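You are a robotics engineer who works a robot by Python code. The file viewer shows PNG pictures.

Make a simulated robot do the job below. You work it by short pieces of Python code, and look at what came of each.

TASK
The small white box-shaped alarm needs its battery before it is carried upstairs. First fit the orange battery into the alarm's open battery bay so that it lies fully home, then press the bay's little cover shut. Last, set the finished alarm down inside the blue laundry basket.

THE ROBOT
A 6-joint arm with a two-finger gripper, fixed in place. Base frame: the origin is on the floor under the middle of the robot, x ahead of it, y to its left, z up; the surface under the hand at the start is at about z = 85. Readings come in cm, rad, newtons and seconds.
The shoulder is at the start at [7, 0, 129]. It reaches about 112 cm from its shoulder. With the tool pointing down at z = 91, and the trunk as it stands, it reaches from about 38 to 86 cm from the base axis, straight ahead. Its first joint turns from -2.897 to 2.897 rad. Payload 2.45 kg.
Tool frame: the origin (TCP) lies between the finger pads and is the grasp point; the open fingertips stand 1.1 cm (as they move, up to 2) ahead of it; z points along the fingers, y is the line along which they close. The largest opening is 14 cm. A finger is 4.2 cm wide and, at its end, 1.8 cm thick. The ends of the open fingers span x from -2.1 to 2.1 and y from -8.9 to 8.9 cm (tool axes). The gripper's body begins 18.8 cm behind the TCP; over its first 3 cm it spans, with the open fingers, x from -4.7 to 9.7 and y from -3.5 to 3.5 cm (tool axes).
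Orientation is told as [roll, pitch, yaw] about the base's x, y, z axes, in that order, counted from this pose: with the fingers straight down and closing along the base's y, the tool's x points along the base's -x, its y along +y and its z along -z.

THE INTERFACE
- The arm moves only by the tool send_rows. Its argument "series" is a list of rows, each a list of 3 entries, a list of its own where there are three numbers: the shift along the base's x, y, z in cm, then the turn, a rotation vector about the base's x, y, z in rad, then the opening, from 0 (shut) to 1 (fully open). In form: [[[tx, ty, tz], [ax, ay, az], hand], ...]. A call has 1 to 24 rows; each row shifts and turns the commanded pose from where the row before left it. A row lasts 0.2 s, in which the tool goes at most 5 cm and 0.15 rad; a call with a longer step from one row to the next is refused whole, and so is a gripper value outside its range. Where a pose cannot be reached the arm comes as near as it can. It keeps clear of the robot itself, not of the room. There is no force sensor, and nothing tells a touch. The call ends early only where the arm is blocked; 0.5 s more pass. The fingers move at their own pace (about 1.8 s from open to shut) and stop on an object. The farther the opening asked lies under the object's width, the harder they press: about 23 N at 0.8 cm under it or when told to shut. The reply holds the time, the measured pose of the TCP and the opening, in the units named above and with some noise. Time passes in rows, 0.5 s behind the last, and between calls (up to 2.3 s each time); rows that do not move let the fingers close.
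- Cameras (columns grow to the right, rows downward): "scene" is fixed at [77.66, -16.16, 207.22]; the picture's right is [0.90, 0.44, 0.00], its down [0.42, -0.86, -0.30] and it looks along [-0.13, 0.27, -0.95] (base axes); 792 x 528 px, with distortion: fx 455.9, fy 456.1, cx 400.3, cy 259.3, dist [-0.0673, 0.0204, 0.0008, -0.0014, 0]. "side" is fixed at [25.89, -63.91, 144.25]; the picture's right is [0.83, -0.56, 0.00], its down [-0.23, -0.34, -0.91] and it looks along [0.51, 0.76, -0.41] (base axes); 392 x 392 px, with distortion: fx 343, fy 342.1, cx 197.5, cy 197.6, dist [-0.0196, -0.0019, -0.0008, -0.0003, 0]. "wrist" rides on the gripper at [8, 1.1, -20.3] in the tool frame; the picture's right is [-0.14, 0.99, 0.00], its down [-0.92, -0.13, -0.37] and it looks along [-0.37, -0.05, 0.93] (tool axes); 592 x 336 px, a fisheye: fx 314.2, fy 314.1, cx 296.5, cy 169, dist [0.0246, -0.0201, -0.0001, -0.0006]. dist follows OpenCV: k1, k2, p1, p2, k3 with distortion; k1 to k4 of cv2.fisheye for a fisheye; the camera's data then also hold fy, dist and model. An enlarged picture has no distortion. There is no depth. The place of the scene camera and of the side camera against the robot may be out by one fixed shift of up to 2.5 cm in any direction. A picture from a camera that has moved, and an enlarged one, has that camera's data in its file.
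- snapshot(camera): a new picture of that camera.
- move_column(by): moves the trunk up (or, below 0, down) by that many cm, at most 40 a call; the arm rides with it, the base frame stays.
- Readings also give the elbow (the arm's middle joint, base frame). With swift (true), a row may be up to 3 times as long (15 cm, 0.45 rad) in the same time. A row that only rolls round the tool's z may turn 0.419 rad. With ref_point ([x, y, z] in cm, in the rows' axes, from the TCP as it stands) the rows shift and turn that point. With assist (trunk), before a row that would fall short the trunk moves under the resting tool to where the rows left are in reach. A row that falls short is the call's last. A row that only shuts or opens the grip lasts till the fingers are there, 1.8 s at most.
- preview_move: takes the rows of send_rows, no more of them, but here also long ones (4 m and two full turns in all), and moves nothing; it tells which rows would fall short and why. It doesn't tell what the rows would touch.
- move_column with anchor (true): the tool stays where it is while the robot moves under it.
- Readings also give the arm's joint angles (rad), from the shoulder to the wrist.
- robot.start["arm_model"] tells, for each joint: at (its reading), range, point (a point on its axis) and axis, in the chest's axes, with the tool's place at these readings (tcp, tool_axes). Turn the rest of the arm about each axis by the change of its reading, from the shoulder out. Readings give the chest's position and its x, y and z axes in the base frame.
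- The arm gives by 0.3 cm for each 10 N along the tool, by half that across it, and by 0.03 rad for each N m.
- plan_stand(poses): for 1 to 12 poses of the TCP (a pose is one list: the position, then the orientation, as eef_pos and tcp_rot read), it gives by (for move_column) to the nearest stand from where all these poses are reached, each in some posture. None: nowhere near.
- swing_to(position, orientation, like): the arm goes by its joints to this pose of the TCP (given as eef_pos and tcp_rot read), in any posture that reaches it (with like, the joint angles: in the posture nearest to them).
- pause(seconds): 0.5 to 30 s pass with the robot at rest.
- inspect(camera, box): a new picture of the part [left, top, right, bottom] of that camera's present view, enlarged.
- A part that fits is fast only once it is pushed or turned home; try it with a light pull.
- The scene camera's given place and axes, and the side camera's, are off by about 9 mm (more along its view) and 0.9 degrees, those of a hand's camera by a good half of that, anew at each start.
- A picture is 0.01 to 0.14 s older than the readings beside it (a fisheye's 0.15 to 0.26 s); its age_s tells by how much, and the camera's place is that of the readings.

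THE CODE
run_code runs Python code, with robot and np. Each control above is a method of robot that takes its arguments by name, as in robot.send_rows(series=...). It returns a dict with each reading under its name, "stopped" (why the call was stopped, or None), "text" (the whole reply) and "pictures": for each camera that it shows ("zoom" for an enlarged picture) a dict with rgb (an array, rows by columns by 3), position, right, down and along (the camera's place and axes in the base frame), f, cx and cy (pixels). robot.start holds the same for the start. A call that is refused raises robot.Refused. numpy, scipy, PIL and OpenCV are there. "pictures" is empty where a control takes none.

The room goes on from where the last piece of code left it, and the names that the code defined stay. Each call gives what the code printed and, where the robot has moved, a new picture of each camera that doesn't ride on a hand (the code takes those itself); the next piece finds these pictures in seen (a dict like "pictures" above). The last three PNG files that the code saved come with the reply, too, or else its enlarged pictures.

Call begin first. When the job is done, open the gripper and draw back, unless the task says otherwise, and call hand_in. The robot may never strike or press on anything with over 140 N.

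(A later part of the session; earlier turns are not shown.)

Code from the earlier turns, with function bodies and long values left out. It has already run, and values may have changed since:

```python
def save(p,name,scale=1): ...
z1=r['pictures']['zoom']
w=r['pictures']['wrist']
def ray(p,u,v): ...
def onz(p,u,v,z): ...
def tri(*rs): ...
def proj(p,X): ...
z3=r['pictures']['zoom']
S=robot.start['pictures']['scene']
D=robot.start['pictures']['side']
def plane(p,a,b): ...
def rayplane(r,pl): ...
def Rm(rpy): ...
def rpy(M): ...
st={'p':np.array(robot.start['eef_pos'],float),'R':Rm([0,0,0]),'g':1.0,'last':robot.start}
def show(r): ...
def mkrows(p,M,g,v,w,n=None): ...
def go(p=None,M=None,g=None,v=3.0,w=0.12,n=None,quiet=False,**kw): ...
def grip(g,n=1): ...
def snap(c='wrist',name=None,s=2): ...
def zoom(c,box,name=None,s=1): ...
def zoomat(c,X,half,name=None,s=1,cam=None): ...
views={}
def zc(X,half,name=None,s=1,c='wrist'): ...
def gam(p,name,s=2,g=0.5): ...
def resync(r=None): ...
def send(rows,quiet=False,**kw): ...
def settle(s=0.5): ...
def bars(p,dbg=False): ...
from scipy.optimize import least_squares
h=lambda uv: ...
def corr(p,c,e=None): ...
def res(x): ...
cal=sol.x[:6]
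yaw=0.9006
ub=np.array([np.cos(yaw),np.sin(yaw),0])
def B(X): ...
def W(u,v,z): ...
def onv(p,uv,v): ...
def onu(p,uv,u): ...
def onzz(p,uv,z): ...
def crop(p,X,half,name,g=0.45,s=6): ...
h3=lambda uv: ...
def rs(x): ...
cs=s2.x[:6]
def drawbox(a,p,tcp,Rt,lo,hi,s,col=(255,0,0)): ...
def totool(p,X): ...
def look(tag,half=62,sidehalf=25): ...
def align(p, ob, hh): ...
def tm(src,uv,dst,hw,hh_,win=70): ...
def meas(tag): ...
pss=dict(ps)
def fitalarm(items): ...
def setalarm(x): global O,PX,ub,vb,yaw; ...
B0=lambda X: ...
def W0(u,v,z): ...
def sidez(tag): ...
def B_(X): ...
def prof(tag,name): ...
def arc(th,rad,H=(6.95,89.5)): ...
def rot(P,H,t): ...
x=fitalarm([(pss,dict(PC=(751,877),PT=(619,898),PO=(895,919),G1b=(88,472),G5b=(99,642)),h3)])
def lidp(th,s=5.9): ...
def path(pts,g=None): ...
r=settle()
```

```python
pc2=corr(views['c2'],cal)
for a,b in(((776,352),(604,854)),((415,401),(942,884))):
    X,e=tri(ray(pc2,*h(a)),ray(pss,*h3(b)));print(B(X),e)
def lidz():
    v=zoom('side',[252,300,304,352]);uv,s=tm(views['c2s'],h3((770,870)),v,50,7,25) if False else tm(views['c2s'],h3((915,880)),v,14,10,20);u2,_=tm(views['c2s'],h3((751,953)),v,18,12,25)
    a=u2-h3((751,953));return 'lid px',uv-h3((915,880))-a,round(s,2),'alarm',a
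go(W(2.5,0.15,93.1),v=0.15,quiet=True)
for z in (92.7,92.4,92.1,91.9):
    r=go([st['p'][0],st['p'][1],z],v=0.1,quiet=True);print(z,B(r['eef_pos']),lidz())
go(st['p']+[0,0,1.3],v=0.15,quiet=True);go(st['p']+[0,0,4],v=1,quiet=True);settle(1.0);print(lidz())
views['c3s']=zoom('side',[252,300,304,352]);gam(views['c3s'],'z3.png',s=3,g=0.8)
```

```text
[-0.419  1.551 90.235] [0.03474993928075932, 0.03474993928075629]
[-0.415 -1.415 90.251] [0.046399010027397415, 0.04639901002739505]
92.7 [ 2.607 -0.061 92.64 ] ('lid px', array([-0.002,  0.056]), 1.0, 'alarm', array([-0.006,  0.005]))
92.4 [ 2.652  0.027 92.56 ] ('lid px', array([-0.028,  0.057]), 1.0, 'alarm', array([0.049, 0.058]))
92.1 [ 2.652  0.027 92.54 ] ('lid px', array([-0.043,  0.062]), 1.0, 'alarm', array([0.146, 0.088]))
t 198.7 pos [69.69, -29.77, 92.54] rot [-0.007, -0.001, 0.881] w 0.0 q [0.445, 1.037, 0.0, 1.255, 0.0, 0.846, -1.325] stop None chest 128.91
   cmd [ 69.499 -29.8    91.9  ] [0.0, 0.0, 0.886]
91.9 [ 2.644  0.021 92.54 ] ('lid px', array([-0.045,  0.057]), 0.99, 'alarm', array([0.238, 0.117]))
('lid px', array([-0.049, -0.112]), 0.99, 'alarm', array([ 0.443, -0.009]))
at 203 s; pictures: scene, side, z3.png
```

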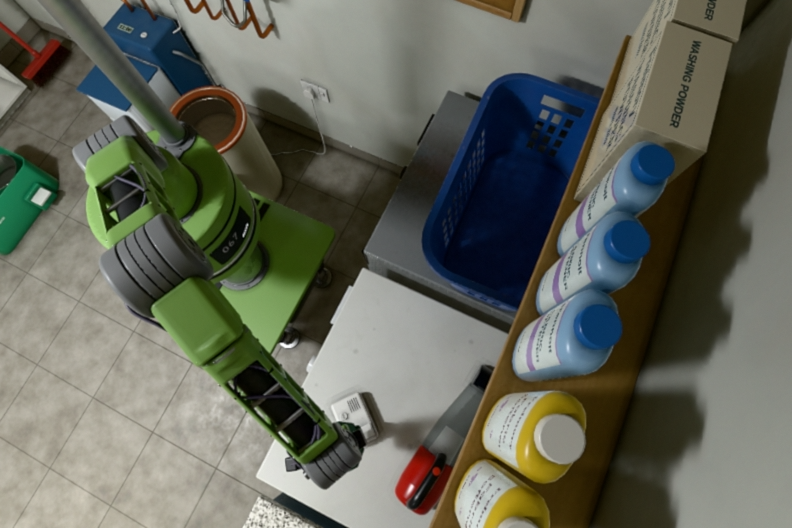

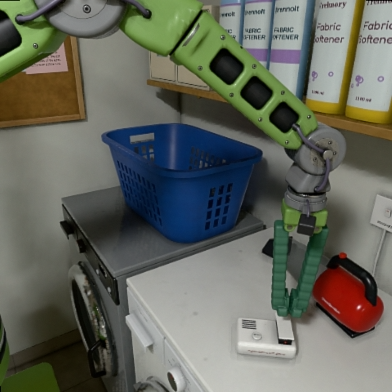

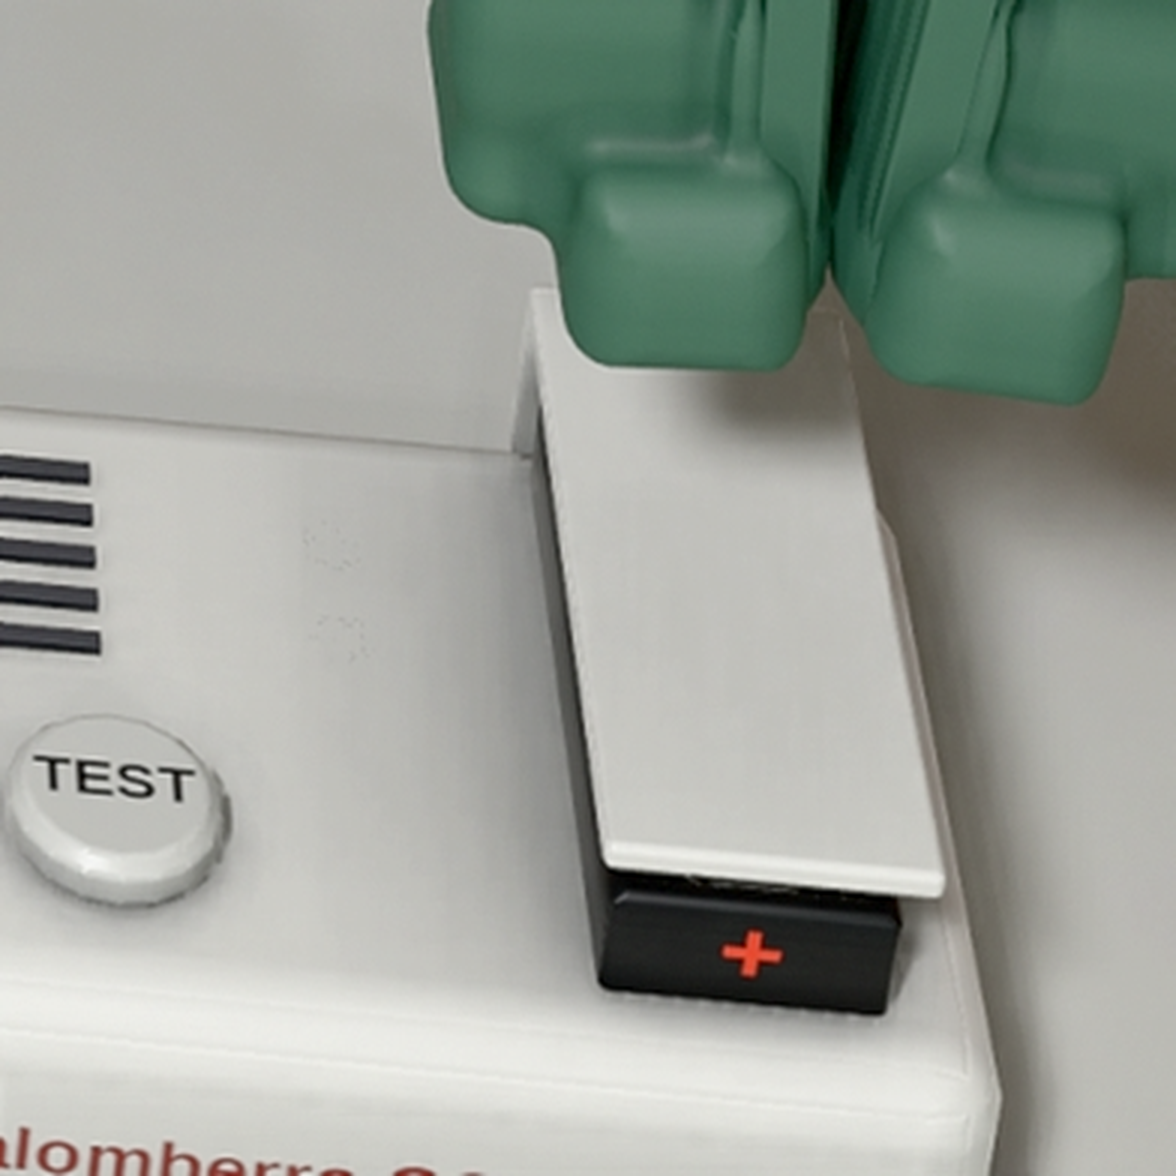

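```python
go(W(3,4,100),[0,0,yaw-0.8],g=0.8,quiet=True)
go(W(3,15,94),[0,-0.2,yaw-np.pi/2],v=2,quiet=True);settle()
views['q1']=zc(W(3.2,0,89.3),45);gam(views['q1'],'z1.png',g=0.55)
go(W(3.2,1.5,98),[0,0,yaw-np.pi/2],v=2,quiet=True);show(settle())
views['q2']=zc(W(3.2,3.7,88),90);gam(views['q2'],'z2.png',g=0.9)
```

```text
t 209.9 pos [68.88, -28.44, 97.85] rot [-0.001, -0.001, -0.687] w 11.22 q [0.429, 0.927, 0.0, 1.323, -0.003, 0.892, 0.26] stop None chest 129.0
at 210 s; pictures: scene, side, z1.png, z2.png
```

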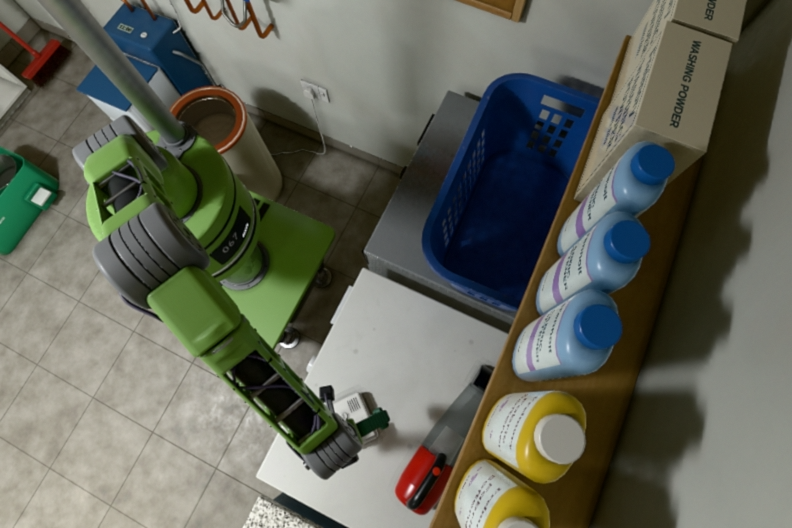

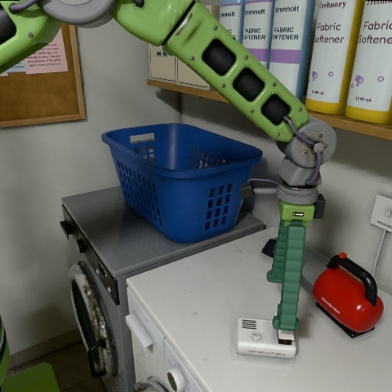

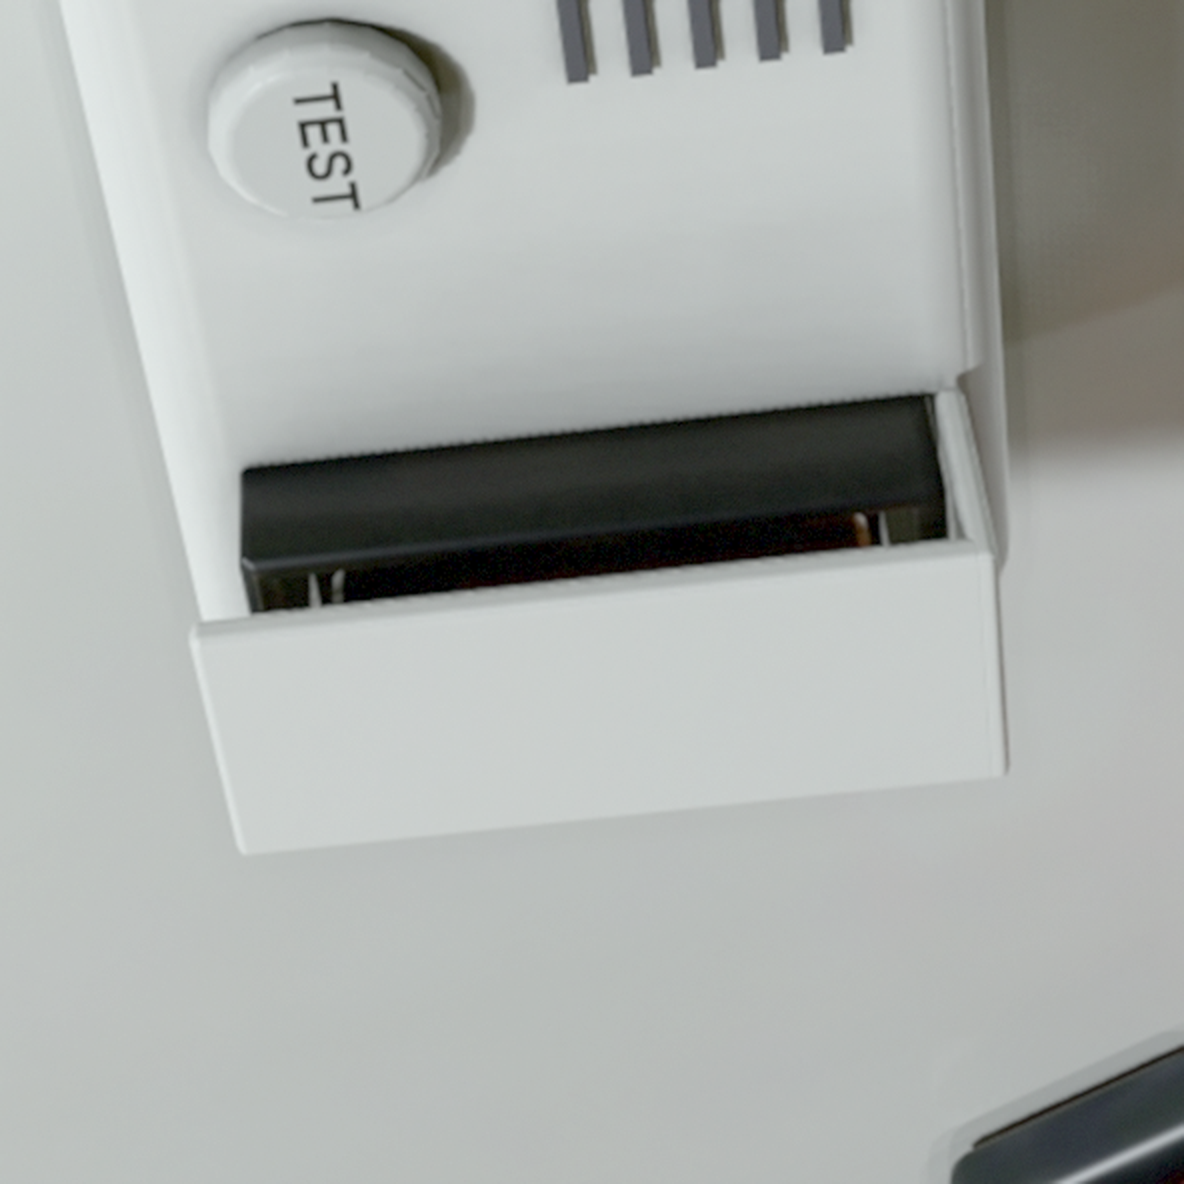

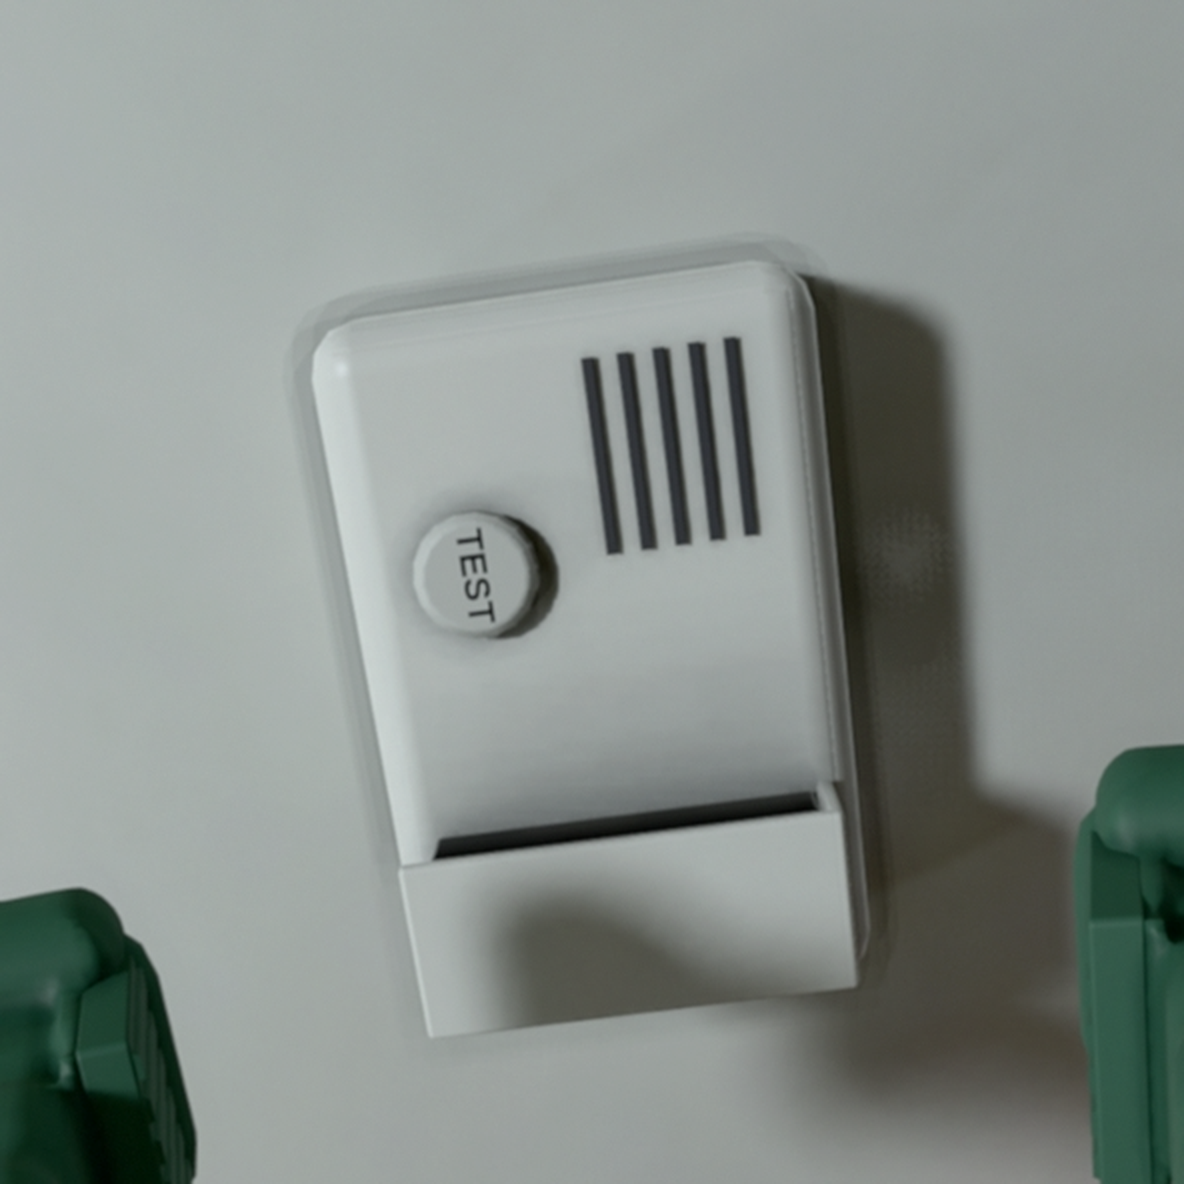

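```python
pq=align(corr(views['q2'],cal),dict(G1a=(732,338),G1b=(753,535),G5a=(590,359),G5b=(615,553)),h)
for nm,uv,z in (('front',(313,375),87.4),('front2',(397,850),87.4),('rear',(815,310),87.4),('rear2',(868,930),87.4),('end',(550,292),85.8),('test',(475,575),88.7)): print(nm,onzz(pq,uv,z))
pq1=align(corr(views['q1'],cal),dict(G1b=(833,51),G5b=(578,81),PT=(246,565)),h)
print('lid top front/rear',onv(pq1,(195,638),1.49),onv(pq1,(990,553),1.49))
go([64,-15,125],[0,0,0],v=4,quiet=True)
go([68,20,125],v=4,quiet=True);settle();k1=snap('wrist','z1.png')
go([68,44,125],v=4,quiet=True);settle();k2=snap('wrist','z2.png');show(st['last'])
```

```text
shift [0.108 0.001] res [-0.11   0.783 -0.291 -0.552 -0.046  0.006  0.455 -0.268]
front [-0.875  9.002 87.4  ]
front2 [-0.924  0.918 87.4  ]
rear [ 7.25   8.903 87.4  ]
rear2 [ 7.225 -1.677 87.4  ]
end [ 3.043  9.711 85.8  ]
test [ 1.342  5.691 88.7  ]
shift [-0.14 -0.3 ] res [ 0.909 -0.396  0.655 -0.279 -1.648  0.712]
lid top front/rear [-0.388  1.49  90.273] [ 6.691  1.49  90.288]
t 216.9 pos [68.03, 44.0, 124.8] rot [-0.001, -0.003, -0.006] w 11.22 q [-0.625, 1.047, 0.0, 0.353, -0.003, 1.74, 0.63] stop None chest 129.01
at 217 s; pictures: scene, side, z1.png, z2.png
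```

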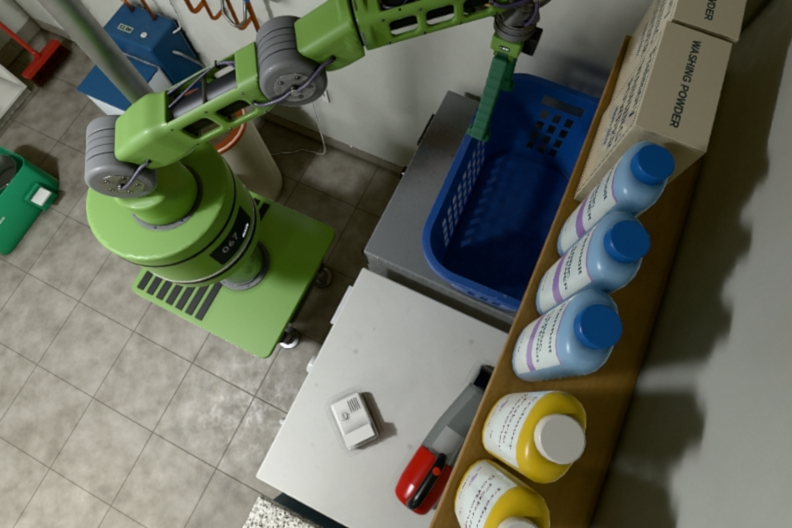

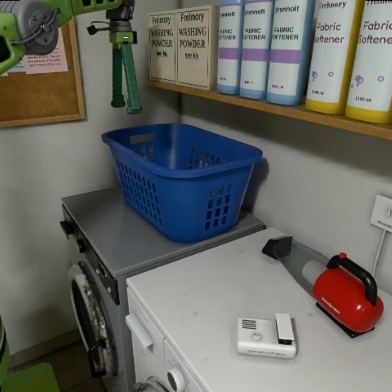

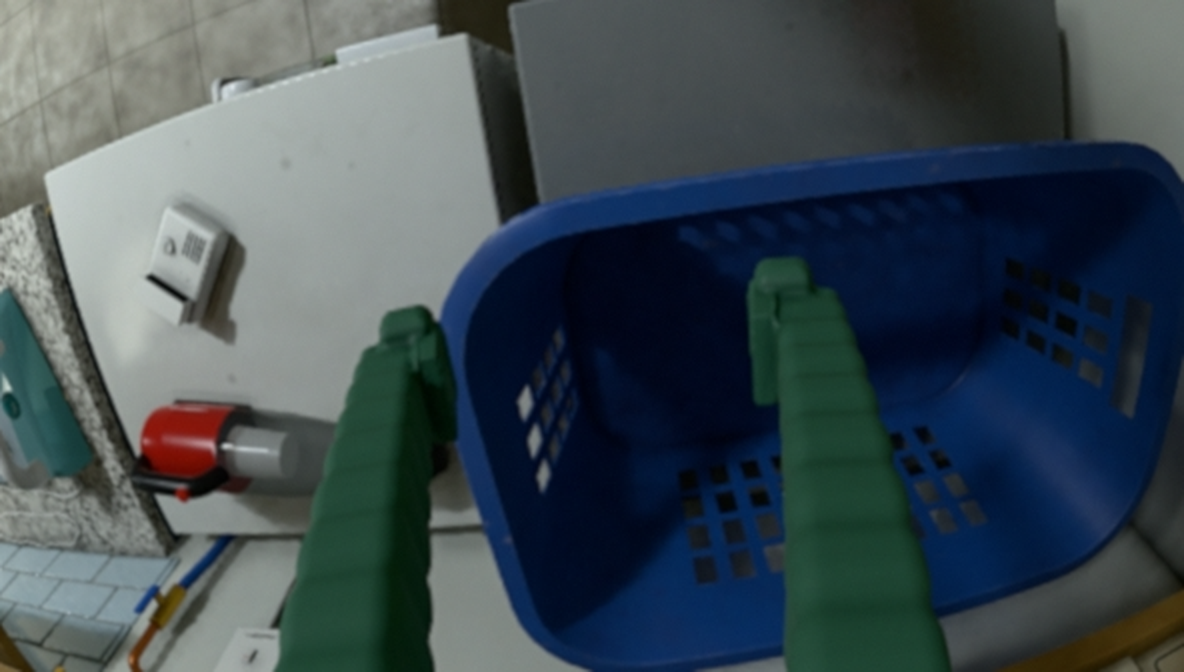

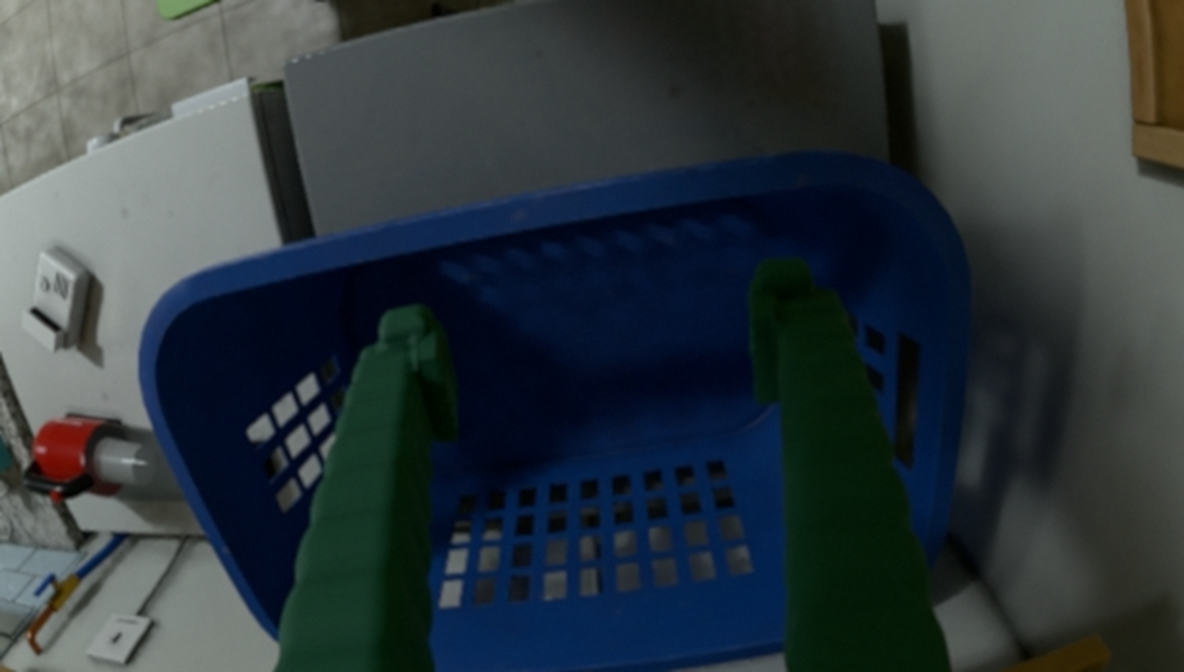

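```python
K1=corr(k1,cal);K2=corr(k2,cal);Dc=corr(D,cs)
for nm,a,b in (('rim near',(936,170),(519,215)),('rim right end',(508,541),(224,551)),('hole top',(705,570),(451,593)),('hole low',(687,479),(467,503)),('grey corner',(511,8),(286,66)),('white corner',(466,35),(247,80))):
    print(nm,tri(ray(K1,*h(a)),ray(K2,*h(b))))
zr=107.5
for uv in ((600,225),(900,190),(465,350),(490,280),(540,243),(500,500),(560,640),(700,662),(1185,250),(1000,597)): print('rim inner',uv,onz(K1,*h(uv),zr))
for uv in ((565,270),(580,380),(620,435),(700,443),(950,390),(985,300),(975,200)): print('floor',uv,onz(K1,*h(uv),85.5))
for uv in ((352,280),(347,330),(600,443),(760,418)): print('floor2',uv,onz(K2,*h(uv),85.5))
for uv in ((182,241),(160,232),(130,207),(225,232)):print('side base',uv,onz(Dc,*uv,85))
pl=plane(Dc,(165,83),(391,131))
for uv in ((1184,594),(1000,665)): print('shelf',rayplane(ray(K1,*h(uv)),pl))
for P in ([78,30,87.5],[78,27,87.5],[77,30,87.5],[79,32,87.5],[77,28,118]):
    print(P,robot.plan_stand(poses=[P+[0,0,0]])['text'])
```

```text
rim near (array([ 64.676,  40.064, 112.376]), [0.007358652348167365, 0.007358652348144948])
rim right end (array([ 86.572,  11.04 , 112.381]), [0.050696095236834514, 0.05069609523682989])
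hole top (array([100.224,  25.389, 102.874]), [0.011821181291297793, 0.01182118129131966])
hole low (array([98.309, 25.285, 90.584]), [0.032726851865639235, 0.03272685186563048])
grey corner (array([49.167, 14.103, 84.048]), [0.19305026351818177, 0.19305026351817559])
white corner (array([50.262,  9.533, 84.678]), [0.623314515221512, 0.623314515221506])
rim inner (600, 225) [ 66.877  20.098 107.5  ]
rim inner (900, 190) [ 66.647  40.01  107.5  ]
rim inner (465, 350) [ 73.984   9.981 107.5  ]
rim inner (490, 280) [ 69.423  12.63  107.5  ]
rim inner (540, 243) [ 67.493  16.223 107.5  ]
rim inner (500, 500) [ 86.405   9.841 107.5  ]
rim inner (560, 640) [102.705  11.699 107.5  ]
rim inner (700, 662) [107.972  24.067 107.5  ]
rim inner (1185, 250) [ 73.028  71.351 107.5  ]
rim inner (1000, 597) [107.973  55.797 107.5  ]
floor (565, 270) [75.31 15.51 85.5 ]
floor (580, 380) [87.484 15.239 85.5  ]
floor (620, 435) [94.796 18.649 85.5  ]
floor (700, 443) [97.151 27.475 85.5  ]
floor (950, 390) [95.265 58.615 85.5  ]
floor (985, 300) [84.306 62.469 85.5  ]
floor (975, 200) [72.55  60.419 85.5  ]
floor2 (352, 280) [72.961 17.206 85.5  ]
floor2 (347, 330) [78.344 15.086 85.5  ]
floor2 (600, 443) [95.45  40.431 85.5  ]
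floor2 (760, 418) [94.87  58.569 85.5  ]
side base (182, 241) [73.482 18.565 85.   ]
side base (160, 232) [70.081 27.57  85.   ]
side base (130, 207) [69.112 51.307 85.   ]
side base (225, 232) [89.089 15.945 85.   ]
shelf [ 83.289  48.736 131.495]
shelf [ 82.221  35.438 131.647]
[78, 30, 87.5] by: None
[78, 27, 87.5] by: -10.0
[77, 30, 87.5] by: -10.0
[79, 32, 87.5] by: None
[77, 28, 118] by: 10.0
at 217 s; pictures: scene, side
```

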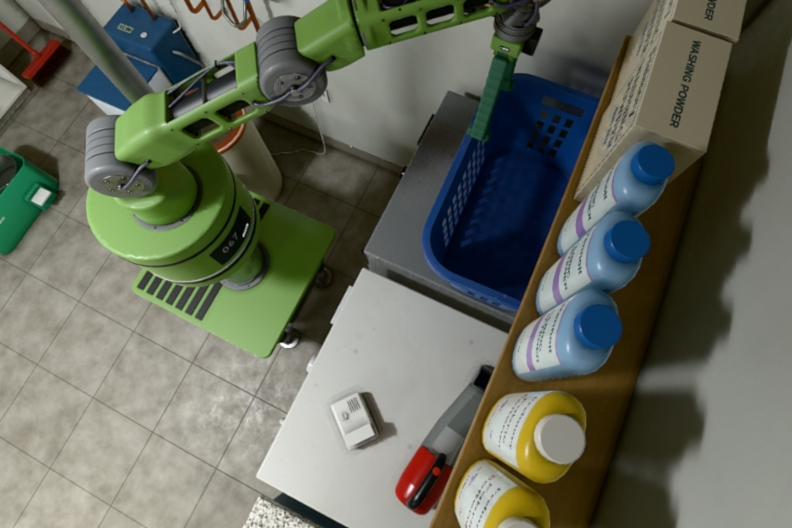

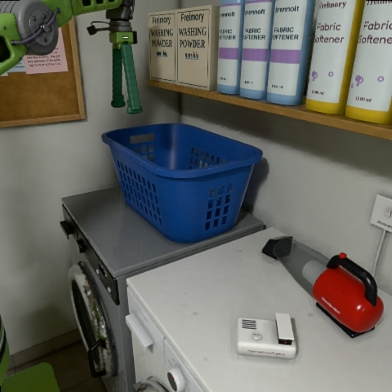

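```python
# calibrate scene camera: first alarm pose, basket, machine corners
so2=[(z3,(291,382),W0(0,1.24,89.31)),(z3,(322,456),W0(0,-1.24,89.31)),(z3,(543,249),W0(9.79,1.47,96.15)),(z3,(582,340),W0(9.79,-1.47,96.15)),(z3,(365,95),W0(5.85,8.68,88.23)),(z3,(339,209),W0(3.62,5.67,88.23)),(z1,(440,94),np.array([65.27,-8.07,86.35]))]
def rs(c): return np.concatenate([c[:3]/1.8,c[3:]/0.012]+[(proj(corr(p,c),X)[0]-uv)/1.5 for p,uv,X in so2])
cc=least_squares(rs,np.zeros(6));print(cc.x,np.abs(cc.fun).max());Sc=corr(S,cc.x)
pl=plane(Sc,(628,37),(432,525))
for uv in ((1184,594),(1000,665)): print('shelf lower edge k1',rayplane(ray(K1,*h(uv)),pl))
Wc=corr(w,cal)
for uv in ((1184,540),(965,615)): print('shelf lower edge w',rayplane(ray(Wc,*h(uv)),pl))
for uv in ((628,37),(560,215),(500,370),(432,525)): print('top',onz(Sc,*uv,130.5))
print('powder box corner',onz(Sc,577,200,130.5))
for uv in ((424,240),(430,262),(445,280),(490,85),(515,310),(435,240),(440,258),(452,272),(480,287)): print('rim',uv,onz(Sc,*uv,112.4))
for uv in ((600,225),(900,190),(465,350),(490,280),(540,243),(500,500)): print('rim inner',uv,onz(K1,*h(uv),112.4))
go([66,20,122],v=4,quiet=True)
go([66,-10,118],[0,0,-0.3],v=4,quiet=True)
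go(W(3.17,3.4,100),[0,0,yaw-np.pi/2],v=3)
```

```text
[-1.215 -0.559 -0.36  -0.01  -0.01   0.005] 1.1747065745864045
shelf lower edge k1 [ 88.105  54.286 128.608]
shelf lower edge k1 [ 88.297  39.25  127.876]
shelf lower edge w [ 87.987  65.737 128.984]
shelf lower edge w [ 88.248  42.247 128.091]
top [ 87.731  70.428 130.5  ]
top [ 88.102  24.772 130.5  ]
top [ 88.607  -5.654 130.5  ]
top [ 88.271 -31.67  130.5  ]
powder box corner [ 89.969  29.019 130.5  ]
rim (424, 240) [ 65.57  15.58 112.4 ]
rim (430, 262) [ 68.892  11.542 112.4  ]
rim (445, 280) [ 73.503   9.267 112.4  ]
rim (490, 85) [ 63.188  60.072 112.4  ]
rim (515, 310) [ 89.601   9.716 112.4  ]
rim (435, 240) [ 67.766  16.634 112.4  ]
rim (440, 258) [ 70.483  13.317 112.4  ]
rim (452, 272) [ 74.138  11.553 112.4  ]
rim (480, 287) [ 80.925  11.108 112.4  ]
rim inner (600, 225) [ 65.901  20.214 112.4  ]
rim inner (900, 190) [ 65.701  37.586 112.4  ]
rim inner (465, 350) [ 72.101  11.387 112.4  ]
rim inner (490, 280) [ 68.122  13.699 112.4  ]
rim inner (540, 243) [ 66.439  16.833 112.4  ]
rim inner (500, 500) [ 82.938  11.265 112.4  ]
t 223.2 pos [67.47, -27.36, 99.75] rot [-0.001, 0.001, -0.689] w 11.22 q [0.424, 0.862, 0.0, 1.396, -0.002, 0.885, 0.265] stop None chest 129.01
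   cmd [ 67.406 -27.225 100.   ] [0.0, 0.0, -0.685]
at 223 s; pictures: scene, side
```

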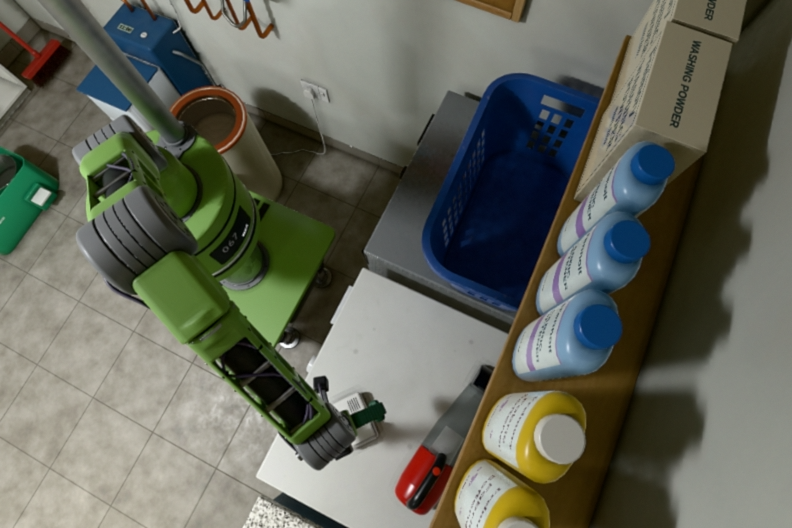

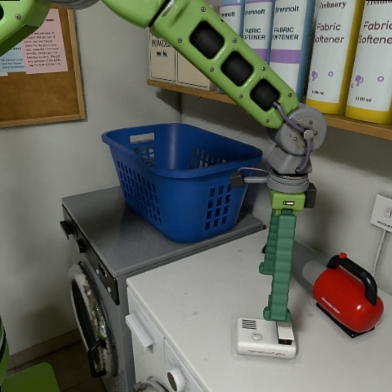

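```python
go(W(3.17,3.75,92),v=1.5,quiet=True)
go(W(3.17,3.75,87.35),v=0.6,quiet=True);r=settle();show(r);print(B(r['eef_pos']))
views['r1']=zc(W(3.2,3.7,87.5),115);gam(views['r1'],'z2.png',g=0.8)
views['r1s']=zoom('side',[225,290,305,370]);gam(views['r1s'],'z3.png',s=3,g=0.9)
```

```text
t 227.3 pos [67.24, -27.08, 87.1] rot [-0.001, 0.001, -0.689] w 11.22 q [0.421, 1.058, 0.0, 1.386, -0.003, 0.698, 0.271] stop None chest 129.01
[ 3.177  3.62  87.1  ]
at 227 s; pictures: scene, side, z2.png, z3.png
```

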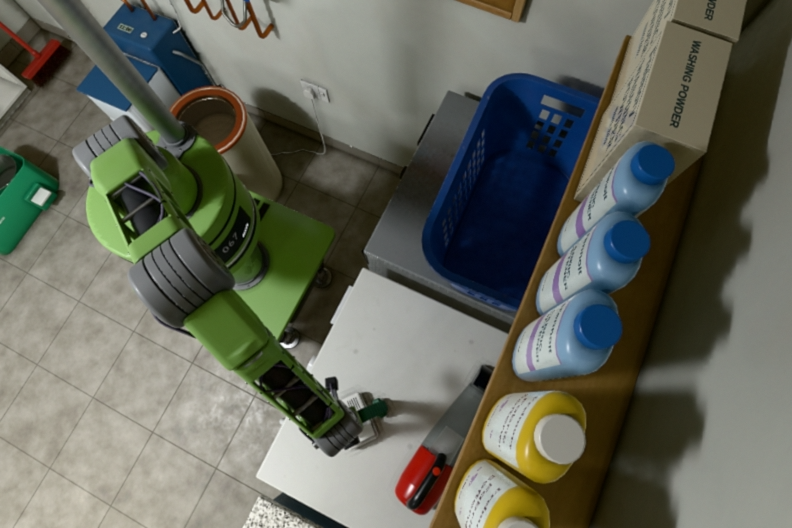

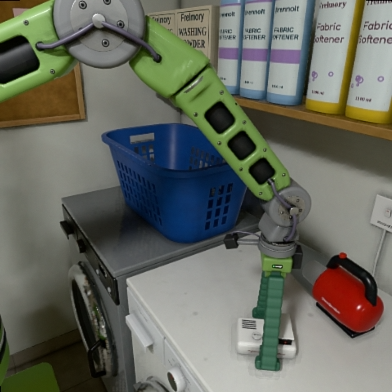

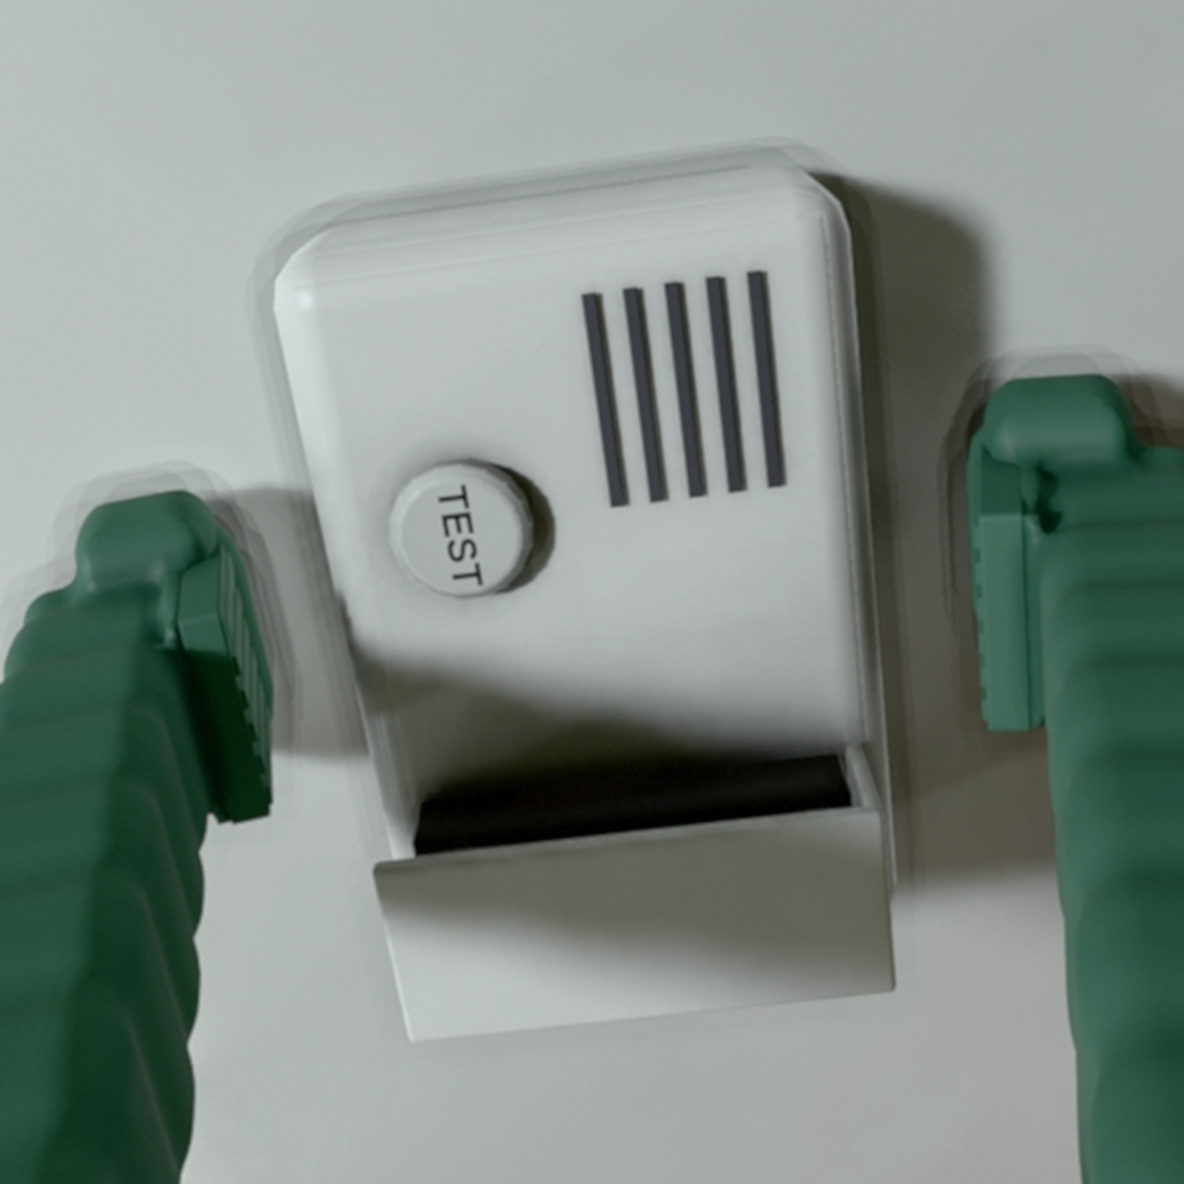

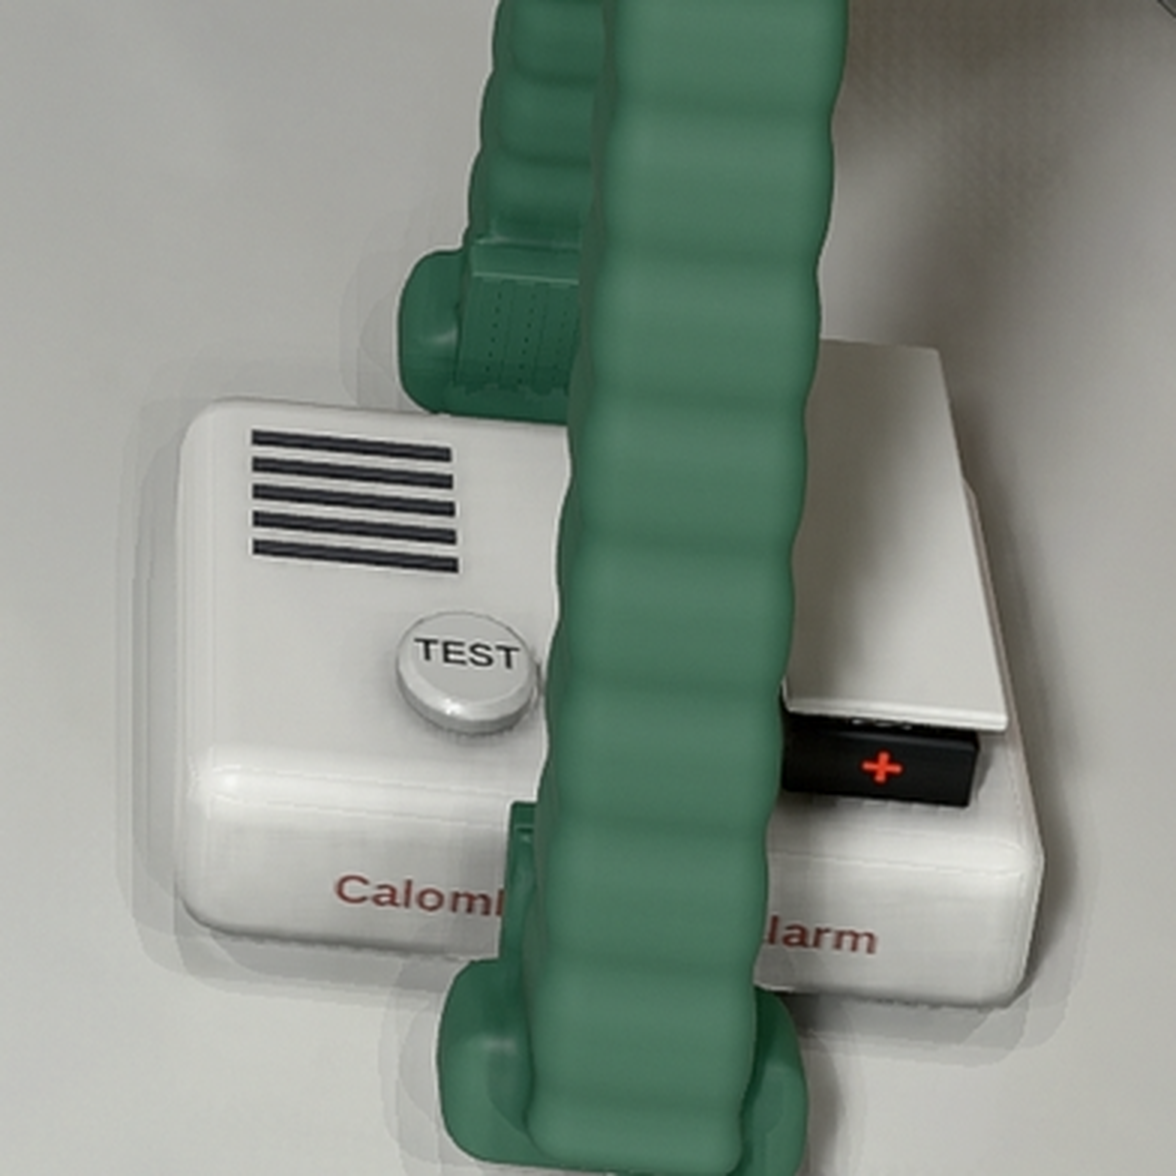

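```python
send([[[0,0,0],[0,0,0],g] for g in (0.74,0.68,0.63,0.59,0.55,0.51,0.47,0.45,0.45,0.45)]);settle()
zg=st['p'][2]
views['r2']=zoom('wrist',[180,40,420,280])
go(st['p']+[0,0,4],v=0.5);settle()
views['r3']=zoom('wrist',[180,40,420,280]);gam(views['r3'],'z2.png',g=0.8)
views['r3s']=zoom('side',[225,280,305,360]);gam(views['r3s'],'z3.png',s=3,g=0.9)
def slip(ref='r2'):
    v=zoom('wrist',[180,40,420,280]);views['cur']=v;return v
gam(views['r2'],'z1.png',g=0.8)
```

```text
t 231.0 pos [67.23, -27.08, 87.11] rot [-0.001, 0.001, -0.689] w 8.32 q [0.421, 1.058, 0.0, 1.386, -0.003, 0.698, 0.271] stop None chest 129.01
   cmd [ 67.135 -27.004  87.35 ] [0.0, 0.0, -0.685]
t 233.5 pos [67.05, -27.01, 91.09] rot [-0.001, -0.001, -0.689] w 8.32 q [0.421, 0.986, 0.0, 1.408, -0.003, 0.745, 0.269] stop None chest 129.01
   cmd [ 67.135 -27.004  91.35 ] [0.0, 0.0, -0.685]
at 234 s; pictures: scene, side, z2.png, z3.png, z1.png
```

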